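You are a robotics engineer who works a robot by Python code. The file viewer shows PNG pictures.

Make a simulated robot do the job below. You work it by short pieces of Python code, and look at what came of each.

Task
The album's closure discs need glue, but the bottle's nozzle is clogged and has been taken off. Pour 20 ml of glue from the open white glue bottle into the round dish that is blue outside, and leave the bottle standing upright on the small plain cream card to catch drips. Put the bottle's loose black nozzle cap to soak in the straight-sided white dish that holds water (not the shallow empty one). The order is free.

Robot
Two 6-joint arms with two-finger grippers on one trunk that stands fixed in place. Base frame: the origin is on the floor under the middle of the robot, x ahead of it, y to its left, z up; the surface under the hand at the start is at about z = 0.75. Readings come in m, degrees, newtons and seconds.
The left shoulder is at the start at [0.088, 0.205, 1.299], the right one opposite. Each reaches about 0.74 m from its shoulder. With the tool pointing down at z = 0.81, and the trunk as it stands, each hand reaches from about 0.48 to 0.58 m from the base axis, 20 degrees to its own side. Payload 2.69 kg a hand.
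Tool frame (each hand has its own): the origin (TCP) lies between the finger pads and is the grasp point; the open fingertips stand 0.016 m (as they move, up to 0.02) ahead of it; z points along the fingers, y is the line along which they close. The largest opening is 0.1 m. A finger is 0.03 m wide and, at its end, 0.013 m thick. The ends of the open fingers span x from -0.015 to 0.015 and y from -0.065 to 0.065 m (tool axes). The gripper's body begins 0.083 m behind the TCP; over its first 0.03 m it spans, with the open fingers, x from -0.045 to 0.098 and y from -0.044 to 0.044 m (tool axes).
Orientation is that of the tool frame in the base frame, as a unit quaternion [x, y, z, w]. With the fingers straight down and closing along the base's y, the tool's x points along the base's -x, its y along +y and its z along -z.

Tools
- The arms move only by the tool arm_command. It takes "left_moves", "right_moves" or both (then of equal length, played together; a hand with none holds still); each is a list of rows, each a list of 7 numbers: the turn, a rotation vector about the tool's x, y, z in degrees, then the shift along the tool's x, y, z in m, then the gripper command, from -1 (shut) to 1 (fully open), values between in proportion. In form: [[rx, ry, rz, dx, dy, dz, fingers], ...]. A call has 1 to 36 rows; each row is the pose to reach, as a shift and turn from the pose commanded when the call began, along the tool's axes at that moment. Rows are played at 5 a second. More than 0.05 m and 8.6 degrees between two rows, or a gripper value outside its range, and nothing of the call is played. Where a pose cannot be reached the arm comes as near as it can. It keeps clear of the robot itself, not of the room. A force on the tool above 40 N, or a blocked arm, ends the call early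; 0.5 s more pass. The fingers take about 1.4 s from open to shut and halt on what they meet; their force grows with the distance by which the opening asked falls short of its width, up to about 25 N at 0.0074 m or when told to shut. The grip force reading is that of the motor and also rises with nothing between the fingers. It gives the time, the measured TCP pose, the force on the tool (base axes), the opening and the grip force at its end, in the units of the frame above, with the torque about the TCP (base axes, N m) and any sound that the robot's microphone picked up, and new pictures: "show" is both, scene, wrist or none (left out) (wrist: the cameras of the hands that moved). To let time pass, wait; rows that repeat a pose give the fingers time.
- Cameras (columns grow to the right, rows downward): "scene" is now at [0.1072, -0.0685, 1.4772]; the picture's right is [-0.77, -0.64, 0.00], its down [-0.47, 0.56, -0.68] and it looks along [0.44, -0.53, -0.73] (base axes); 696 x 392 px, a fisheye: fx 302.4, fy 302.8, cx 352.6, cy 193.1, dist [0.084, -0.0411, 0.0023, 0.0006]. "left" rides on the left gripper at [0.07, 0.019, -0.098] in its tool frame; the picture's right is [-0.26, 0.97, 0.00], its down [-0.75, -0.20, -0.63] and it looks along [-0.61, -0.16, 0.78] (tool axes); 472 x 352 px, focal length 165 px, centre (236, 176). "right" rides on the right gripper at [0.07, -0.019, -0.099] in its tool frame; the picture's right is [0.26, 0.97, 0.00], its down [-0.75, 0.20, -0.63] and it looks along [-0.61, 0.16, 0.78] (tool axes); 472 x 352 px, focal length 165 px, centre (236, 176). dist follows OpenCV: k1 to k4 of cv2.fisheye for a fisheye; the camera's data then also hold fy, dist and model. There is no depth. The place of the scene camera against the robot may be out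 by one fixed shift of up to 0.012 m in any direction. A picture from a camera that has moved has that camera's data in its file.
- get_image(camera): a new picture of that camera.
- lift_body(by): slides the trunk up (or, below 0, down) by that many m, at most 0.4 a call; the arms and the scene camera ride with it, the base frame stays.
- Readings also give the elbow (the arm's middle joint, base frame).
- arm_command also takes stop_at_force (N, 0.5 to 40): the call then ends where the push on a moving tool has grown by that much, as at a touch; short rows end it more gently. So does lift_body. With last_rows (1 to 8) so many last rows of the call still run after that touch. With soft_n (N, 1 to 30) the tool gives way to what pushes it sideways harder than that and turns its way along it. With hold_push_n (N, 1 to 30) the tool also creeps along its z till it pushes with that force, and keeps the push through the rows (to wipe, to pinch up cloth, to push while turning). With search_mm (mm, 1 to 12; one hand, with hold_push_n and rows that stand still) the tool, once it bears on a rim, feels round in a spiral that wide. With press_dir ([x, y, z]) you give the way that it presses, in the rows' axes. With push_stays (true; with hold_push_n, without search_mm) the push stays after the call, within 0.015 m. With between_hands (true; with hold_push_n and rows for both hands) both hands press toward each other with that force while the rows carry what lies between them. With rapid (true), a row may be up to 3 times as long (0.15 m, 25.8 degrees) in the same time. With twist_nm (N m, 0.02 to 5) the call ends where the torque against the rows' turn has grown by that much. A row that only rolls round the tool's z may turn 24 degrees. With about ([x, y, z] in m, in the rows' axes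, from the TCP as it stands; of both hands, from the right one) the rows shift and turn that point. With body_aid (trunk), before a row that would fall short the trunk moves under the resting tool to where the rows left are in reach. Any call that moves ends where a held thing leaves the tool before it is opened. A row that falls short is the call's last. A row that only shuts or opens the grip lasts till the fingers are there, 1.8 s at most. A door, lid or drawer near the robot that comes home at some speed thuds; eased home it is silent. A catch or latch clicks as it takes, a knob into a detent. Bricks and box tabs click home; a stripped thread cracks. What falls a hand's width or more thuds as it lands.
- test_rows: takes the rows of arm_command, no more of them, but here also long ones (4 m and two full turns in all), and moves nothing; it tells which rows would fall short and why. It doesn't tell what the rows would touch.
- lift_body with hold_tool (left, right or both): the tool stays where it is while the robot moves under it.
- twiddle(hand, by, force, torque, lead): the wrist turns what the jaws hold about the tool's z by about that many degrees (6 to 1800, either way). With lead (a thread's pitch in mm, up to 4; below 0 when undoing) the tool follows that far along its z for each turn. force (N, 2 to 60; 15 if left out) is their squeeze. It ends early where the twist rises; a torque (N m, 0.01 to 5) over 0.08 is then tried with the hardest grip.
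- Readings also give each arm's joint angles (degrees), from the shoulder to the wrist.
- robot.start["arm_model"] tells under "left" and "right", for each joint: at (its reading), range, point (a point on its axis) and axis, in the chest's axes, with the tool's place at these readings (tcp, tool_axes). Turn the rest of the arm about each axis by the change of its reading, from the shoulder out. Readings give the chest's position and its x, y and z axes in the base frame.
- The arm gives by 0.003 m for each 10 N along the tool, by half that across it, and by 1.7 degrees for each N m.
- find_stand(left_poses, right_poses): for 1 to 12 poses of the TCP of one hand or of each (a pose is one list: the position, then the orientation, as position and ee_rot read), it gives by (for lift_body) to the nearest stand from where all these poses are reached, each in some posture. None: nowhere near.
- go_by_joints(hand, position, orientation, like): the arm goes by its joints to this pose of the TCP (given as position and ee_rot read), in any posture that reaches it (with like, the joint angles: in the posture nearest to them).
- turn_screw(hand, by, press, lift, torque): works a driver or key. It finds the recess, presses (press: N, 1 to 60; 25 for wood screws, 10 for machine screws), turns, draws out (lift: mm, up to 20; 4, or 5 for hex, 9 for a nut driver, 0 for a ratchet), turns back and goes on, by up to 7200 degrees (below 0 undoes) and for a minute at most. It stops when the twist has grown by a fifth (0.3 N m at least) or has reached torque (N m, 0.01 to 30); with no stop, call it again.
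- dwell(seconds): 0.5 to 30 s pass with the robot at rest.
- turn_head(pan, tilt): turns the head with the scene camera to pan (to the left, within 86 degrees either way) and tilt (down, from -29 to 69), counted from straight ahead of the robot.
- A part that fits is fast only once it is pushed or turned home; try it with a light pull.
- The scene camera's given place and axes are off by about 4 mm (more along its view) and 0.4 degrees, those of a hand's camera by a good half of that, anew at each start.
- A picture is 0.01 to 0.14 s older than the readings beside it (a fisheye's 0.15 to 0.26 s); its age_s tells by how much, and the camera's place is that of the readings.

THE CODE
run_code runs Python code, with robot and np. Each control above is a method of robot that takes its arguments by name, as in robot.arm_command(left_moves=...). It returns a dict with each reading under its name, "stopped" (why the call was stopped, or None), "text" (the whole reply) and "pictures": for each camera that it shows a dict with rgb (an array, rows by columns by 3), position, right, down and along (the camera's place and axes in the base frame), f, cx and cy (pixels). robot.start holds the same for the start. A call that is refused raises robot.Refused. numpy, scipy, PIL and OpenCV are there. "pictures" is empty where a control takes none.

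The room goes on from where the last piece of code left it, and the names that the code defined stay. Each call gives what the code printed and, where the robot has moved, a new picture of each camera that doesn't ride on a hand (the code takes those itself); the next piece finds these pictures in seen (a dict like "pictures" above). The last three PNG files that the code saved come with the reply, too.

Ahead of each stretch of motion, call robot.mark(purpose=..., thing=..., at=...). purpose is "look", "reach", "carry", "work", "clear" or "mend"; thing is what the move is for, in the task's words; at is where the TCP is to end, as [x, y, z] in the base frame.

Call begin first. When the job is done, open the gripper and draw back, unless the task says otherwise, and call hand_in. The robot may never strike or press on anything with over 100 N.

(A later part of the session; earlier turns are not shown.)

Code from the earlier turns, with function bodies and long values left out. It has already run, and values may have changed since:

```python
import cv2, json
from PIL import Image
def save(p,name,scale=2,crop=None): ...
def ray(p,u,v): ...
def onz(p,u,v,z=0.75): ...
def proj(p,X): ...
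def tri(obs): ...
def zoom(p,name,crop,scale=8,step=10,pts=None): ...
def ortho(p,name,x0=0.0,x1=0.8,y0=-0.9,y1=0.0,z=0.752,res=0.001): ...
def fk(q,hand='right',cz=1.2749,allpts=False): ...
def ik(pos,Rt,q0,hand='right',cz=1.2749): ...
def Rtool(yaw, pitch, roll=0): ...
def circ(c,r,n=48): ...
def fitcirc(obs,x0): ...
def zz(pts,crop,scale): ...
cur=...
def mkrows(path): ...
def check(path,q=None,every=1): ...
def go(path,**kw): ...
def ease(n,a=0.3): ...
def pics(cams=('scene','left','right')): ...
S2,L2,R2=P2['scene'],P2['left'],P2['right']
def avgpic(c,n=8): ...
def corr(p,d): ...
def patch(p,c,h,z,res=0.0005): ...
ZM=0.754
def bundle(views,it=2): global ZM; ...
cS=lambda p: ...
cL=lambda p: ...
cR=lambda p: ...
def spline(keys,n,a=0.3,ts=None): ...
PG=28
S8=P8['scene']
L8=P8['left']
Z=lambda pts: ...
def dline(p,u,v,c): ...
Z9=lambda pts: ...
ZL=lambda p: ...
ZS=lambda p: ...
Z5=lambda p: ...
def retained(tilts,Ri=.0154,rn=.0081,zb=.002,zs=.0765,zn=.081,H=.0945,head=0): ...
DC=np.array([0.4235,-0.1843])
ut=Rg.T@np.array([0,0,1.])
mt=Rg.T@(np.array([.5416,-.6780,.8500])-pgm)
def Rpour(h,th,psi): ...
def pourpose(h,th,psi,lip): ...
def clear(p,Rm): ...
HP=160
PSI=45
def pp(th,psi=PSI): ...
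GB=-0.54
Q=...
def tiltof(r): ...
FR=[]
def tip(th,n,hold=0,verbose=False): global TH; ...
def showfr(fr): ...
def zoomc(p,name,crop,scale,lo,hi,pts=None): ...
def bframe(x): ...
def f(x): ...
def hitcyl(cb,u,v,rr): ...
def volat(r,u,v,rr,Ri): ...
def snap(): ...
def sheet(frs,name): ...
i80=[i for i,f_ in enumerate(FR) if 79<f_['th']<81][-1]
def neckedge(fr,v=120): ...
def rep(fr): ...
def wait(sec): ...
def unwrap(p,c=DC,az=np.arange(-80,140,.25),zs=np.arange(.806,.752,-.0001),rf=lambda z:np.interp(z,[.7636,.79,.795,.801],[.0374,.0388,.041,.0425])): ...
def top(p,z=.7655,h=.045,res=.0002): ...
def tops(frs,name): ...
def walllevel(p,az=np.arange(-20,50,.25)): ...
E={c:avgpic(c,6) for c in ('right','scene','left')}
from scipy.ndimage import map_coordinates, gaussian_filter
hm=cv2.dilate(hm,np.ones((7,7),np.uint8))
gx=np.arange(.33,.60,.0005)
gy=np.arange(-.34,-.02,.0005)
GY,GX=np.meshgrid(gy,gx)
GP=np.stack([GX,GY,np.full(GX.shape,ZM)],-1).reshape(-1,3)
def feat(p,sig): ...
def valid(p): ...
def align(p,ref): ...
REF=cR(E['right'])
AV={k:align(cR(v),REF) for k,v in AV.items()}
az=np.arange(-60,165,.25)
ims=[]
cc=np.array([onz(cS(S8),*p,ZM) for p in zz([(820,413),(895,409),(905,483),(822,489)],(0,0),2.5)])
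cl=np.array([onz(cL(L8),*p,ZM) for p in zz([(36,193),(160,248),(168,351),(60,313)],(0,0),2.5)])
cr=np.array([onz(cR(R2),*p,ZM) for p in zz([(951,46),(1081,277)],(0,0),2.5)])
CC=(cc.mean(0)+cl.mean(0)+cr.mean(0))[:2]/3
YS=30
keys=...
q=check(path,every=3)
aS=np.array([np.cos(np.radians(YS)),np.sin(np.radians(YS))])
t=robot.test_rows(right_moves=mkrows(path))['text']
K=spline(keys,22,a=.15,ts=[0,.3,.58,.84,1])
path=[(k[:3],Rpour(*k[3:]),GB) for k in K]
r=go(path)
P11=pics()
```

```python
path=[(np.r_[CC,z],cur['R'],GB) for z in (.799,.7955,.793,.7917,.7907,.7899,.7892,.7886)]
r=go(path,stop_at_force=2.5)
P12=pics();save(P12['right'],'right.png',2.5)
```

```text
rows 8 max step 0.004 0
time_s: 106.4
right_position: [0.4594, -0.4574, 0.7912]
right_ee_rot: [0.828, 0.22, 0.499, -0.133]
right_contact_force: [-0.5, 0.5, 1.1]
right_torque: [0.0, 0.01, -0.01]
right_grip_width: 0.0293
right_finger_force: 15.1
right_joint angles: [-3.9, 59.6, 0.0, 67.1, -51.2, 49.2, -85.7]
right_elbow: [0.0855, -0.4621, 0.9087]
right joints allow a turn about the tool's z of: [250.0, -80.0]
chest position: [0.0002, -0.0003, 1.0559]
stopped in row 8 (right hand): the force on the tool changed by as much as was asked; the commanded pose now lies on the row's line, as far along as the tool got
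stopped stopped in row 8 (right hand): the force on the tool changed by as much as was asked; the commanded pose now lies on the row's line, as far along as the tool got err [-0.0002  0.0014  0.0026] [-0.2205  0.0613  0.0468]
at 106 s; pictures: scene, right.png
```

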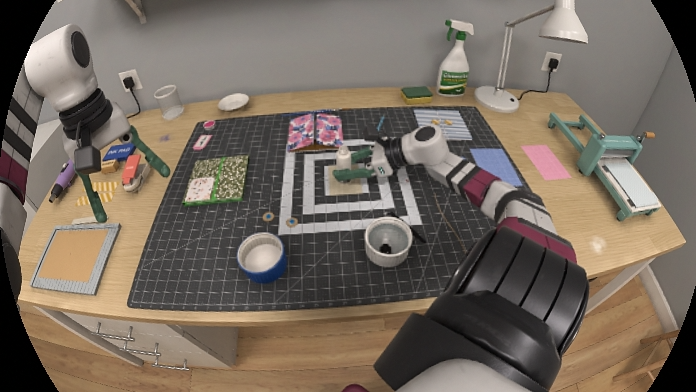

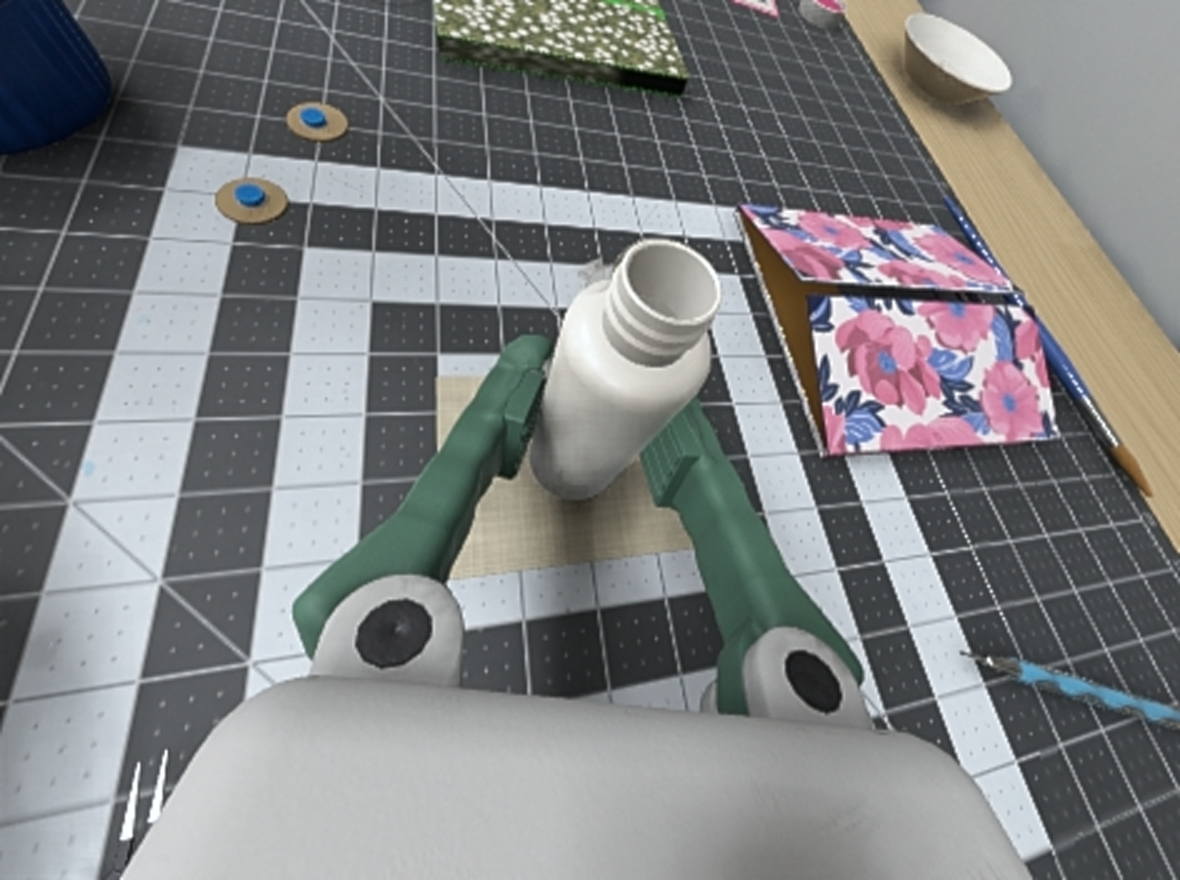

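```python
p0=cur['p'].copy();R0=cur['R'].copy()
pe=np.array([.385,-.535,.842])
robot.mark(purpose='clear',thing='white glue bottle',at=pe.tolist())
r=go([(p0,R0,0.35)])
P13=pics(('right',));save(P13['right'],'right.png',2.5)
K=spline([[*p0,YS],[*(p0[:2]-.045*aS),.812,YS+2],[*pe,YS+14]],9,a=.35)
path=[(k[:3],Rtool(k[3],PG),.35) for k in K]
check(path)
for p,Rm,g in path: print((Rm.T@(np.r_[p0[:2],p[2]]-p)).round(4))
print(robot.test_rows(right_moves=mkrows(path))['text'])
```

```text
rows 1 max step 0 0
time_s: 107.5
right_position: [0.4595, -0.4577, 0.7909]
right_ee_rot: [0.828, 0.22, 0.499, -0.134]
right_contact_force: [0.3, 0.4, -0.7]
right_mean force: [-0.05, 0.19, 0.19]
right_torque: [-0.01, -0.02, 0.01]
right_grip_width: 0.0678
right_finger_force: 0.0
right_joint angles: [-3.8, 59.5, 0.0, 67.0, -51.2, 49.2, -85.7]
right_elbow: [0.0835, -0.4608, 0.9085]
right joints allow a turn about the tool's z of: [250.0, -80.0]
chest position: [0.0003, -0.0005, 1.0559]
stopped None err [ 0.0001 -0.0003 -0.0003] [0.0948 0.0252 0.0571]
0 [ 0.456 -0.459  0.793] [ -5.  60.   0.  68. -51.  49. -86.] 0.0 elb/wr [ 0.078 -0.463  0.912  0.3   -0.549  0.889]
1 [ 0.448 -0.462  0.797] [ -7.  62.   0.  70. -48.  48. -87.] 0.0 elb/wr [ 0.07  -0.467  0.918  0.291 -0.553  0.893]
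2 [ 0.434 -0.47   0.804] [-10.  64.   0.  71. -43.  49. -89.] 0.0 elb/wr [ 0.059 -0.472  0.93   0.279 -0.562  0.9  ]
3 [ 0.42  -0.48   0.812] [-13.  67.   0.  70. -38.  51. -93.] 0.0 elb/wr [ 0.051 -0.478  0.944  0.267 -0.576  0.909]
4 [ 0.408 -0.493  0.821] [-14.  70.   0.  67. -34.  56. -96.] 0.0 elb/wr [ 0.049 -0.482  0.954  0.258 -0.595  0.917]
5 [ 0.397 -0.509  0.83 ] [-12.  71.   0.  60. -33.  65. -99.] 0.0 elb/wr [ 0.057 -0.484  0.959  0.253 -0.619  0.926]
6 [ 0.39  -0.523  0.837] [  -7.   71.    0.   51.  -36.   75. -102.] 0.0 elb/wr [ 0.073 -0.485  0.959  0.253 -0.641  0.933]
7 [ 0.386 -0.532  0.841] [  -3.   70.    0.   44.  -39.   82. -104.] 0.0 elb/wr [ 0.089 -0.484  0.958  0.254 -0.656  0.937]
8 [ 0.385 -0.535  0.842] [  -1.   70.    0.   41.  -40.   84. -105.] 0.0 elb/wr [ 0.095 -0.483  0.958  0.255 -0.661  0.938]
[0.0015 0.0005 0.0028]
[0.0059 0.0017 0.011 ]
[0.0131 0.0025 0.0245]
[0.0214 0.0015 0.0403]
[ 0.0296 -0.0008  0.0556]
[ 0.038  -0.0028  0.0715]
[ 0.0449 -0.0038  0.0844]
[ 0.049  -0.0041  0.0922]
[ 0.0504 -0.0041  0.0949]
rows 9 max step 0.0207 3.4
every row is in reach
at 108 s; pictures: scene, right.png
```

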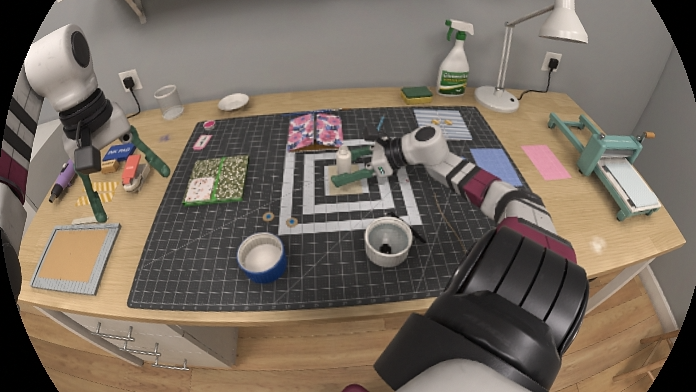

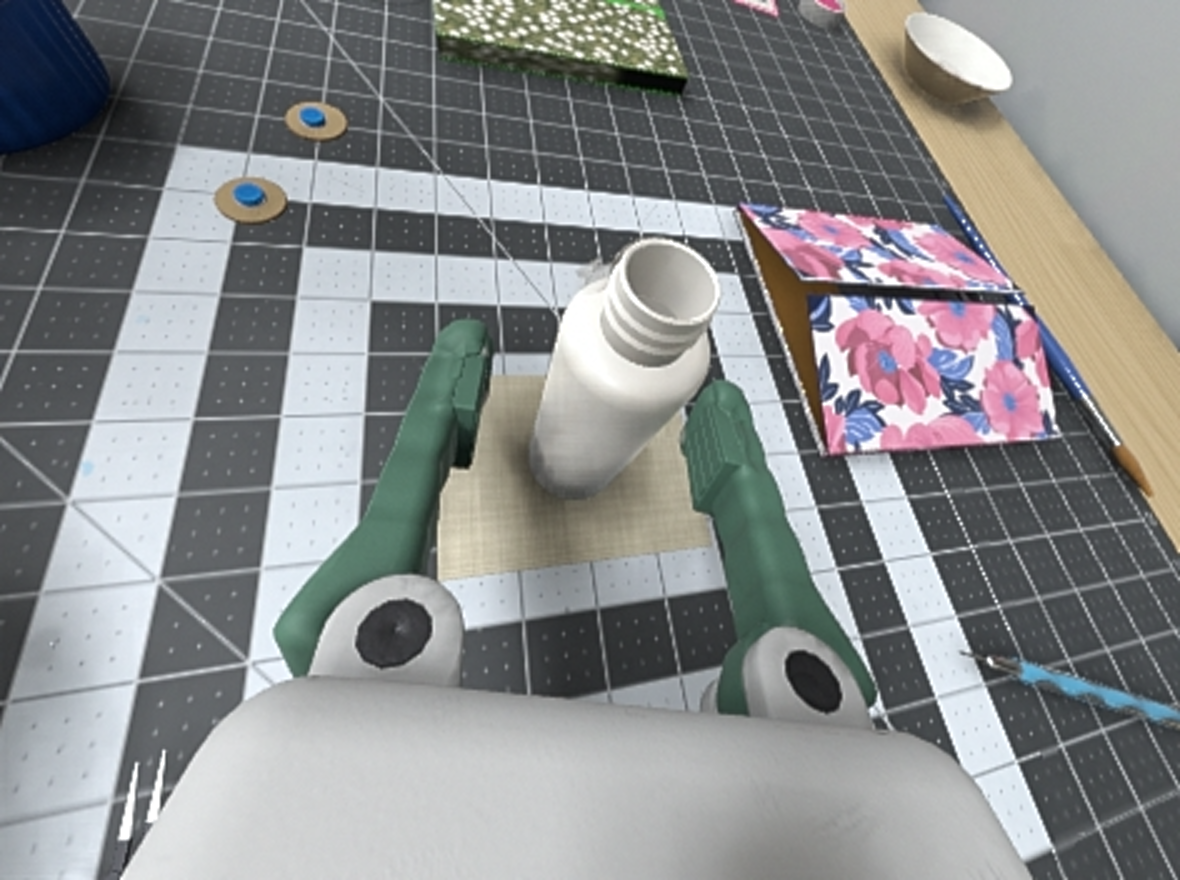

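```python
path=[(p,Rm,min(1,.35+.13*(i+1))) for i,(p,Rm,g) in enumerate(path)]
r=go(path)
F={c:avgpic(c,3) for c in ('right','scene','left')}
save(F['right'],'right.png',2.5);save(F['scene'],'scene.png',2.5);zoom(F['scene'],'a.png',(225,120,435,295),6)
```

```text
rows 9 max step 0.0207 3.4
time_s: 112.4
right_position: [0.3856, -0.5355, 0.8404]
right_ee_rot: [0.794, 0.32, 0.479, -0.191]
right_contact_force: [0.6, 0.7, 0.1]
right_torque: [0.04, -0.01, -0.02]
right_grip_width: 0.0997
right_finger_force: 0.0
right_joint angles: [-0.6, 70.0, 0.0, 40.2, -40.2, 84.6, -104.9]
right_elbow: [0.0937, -0.4808, 0.9553]
right joints allow a turn about the tool's z of: [270.0, -60.0]
chest position: [0.0005, -0.0005, 1.0559]
stopped None err [ 0.0006 -0.0005 -0.0016] [-0.2741  0.1277 -0.0658]
at 113 s; pictures: scene, right.png, scene.png, a.png
```

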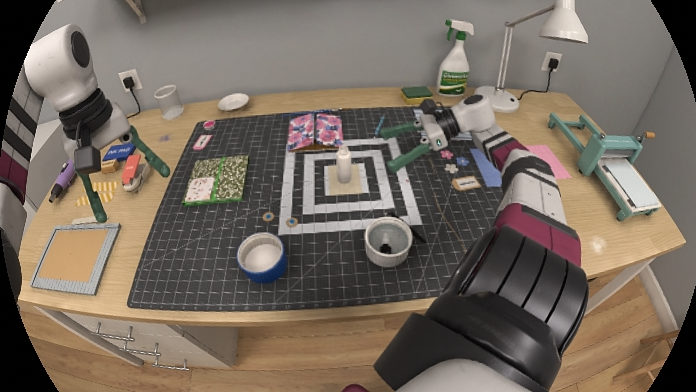

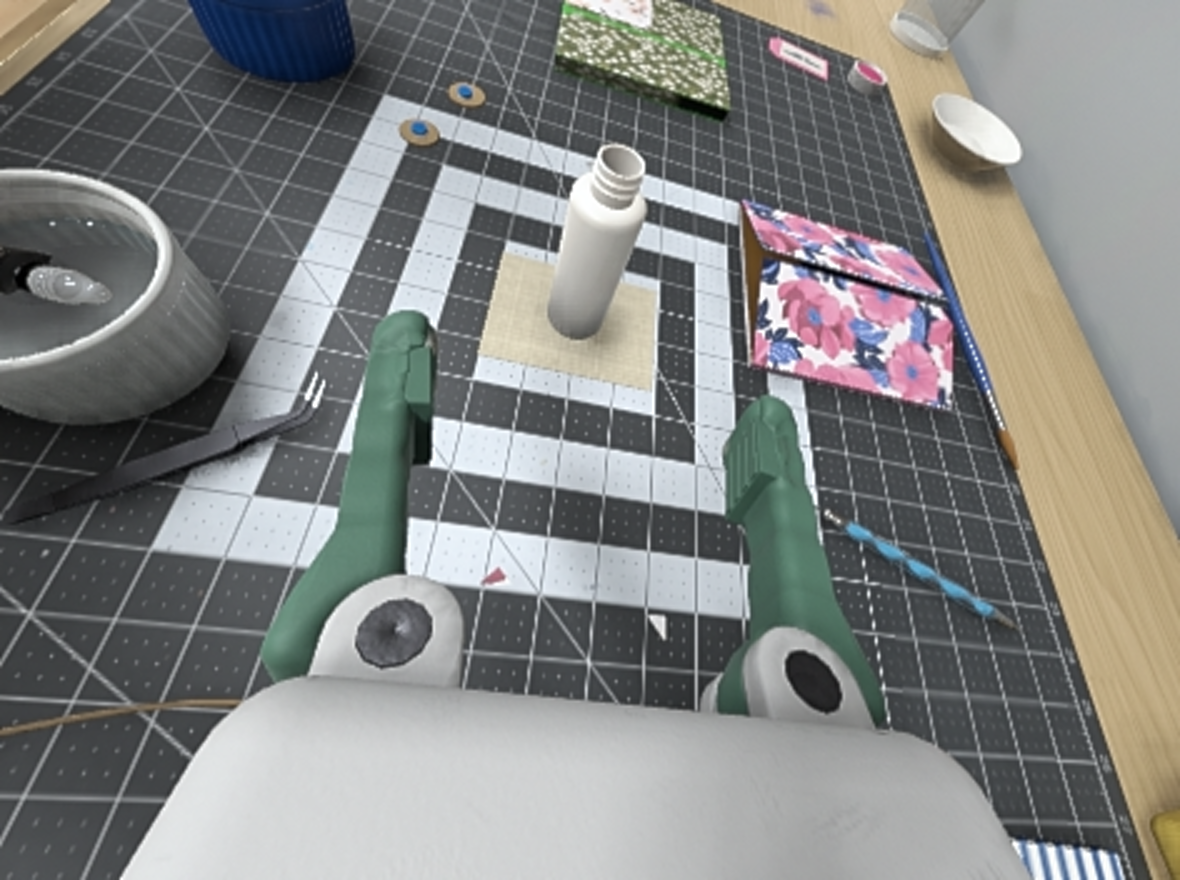

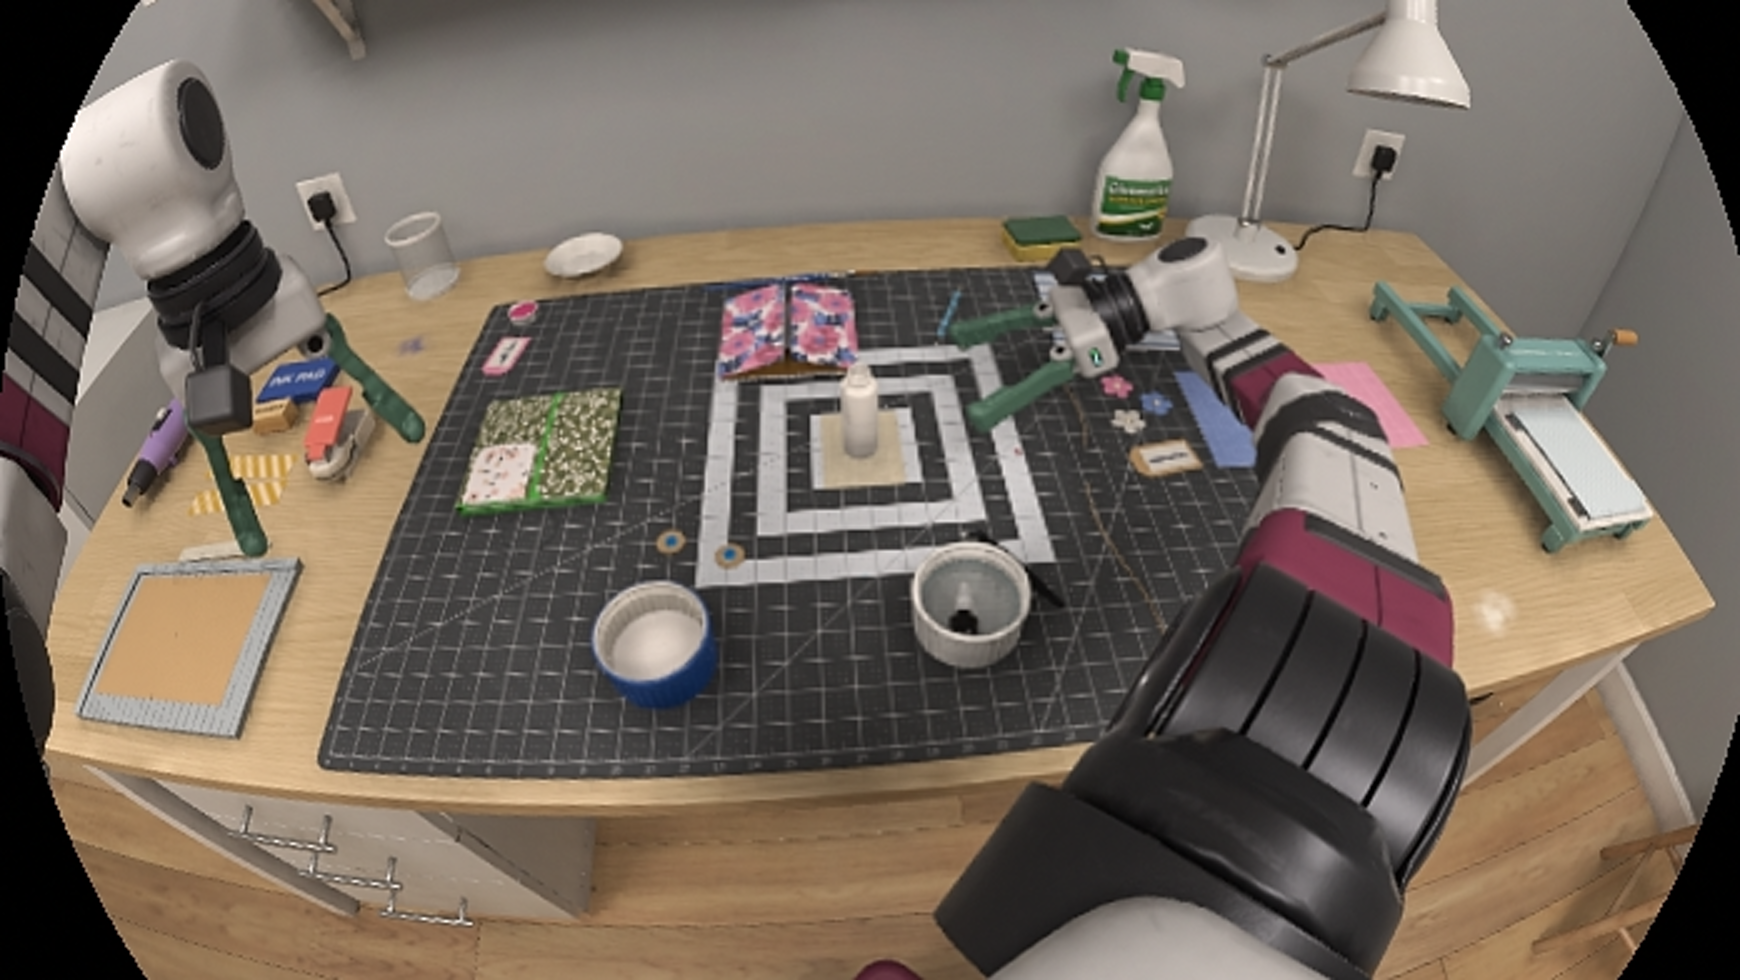

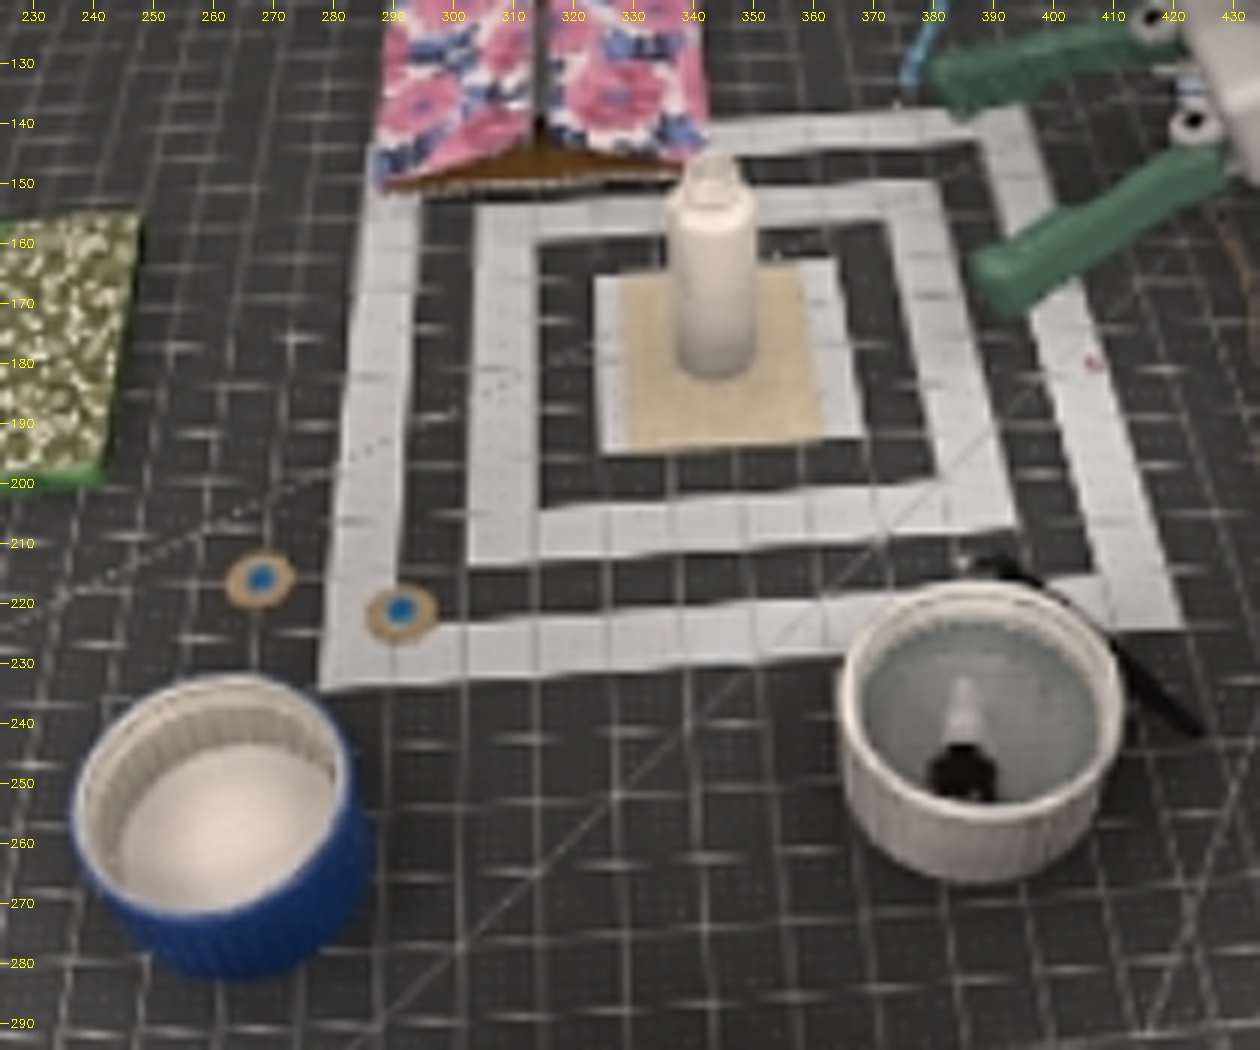

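Request:
hand_in()

```text
Handed in.
```

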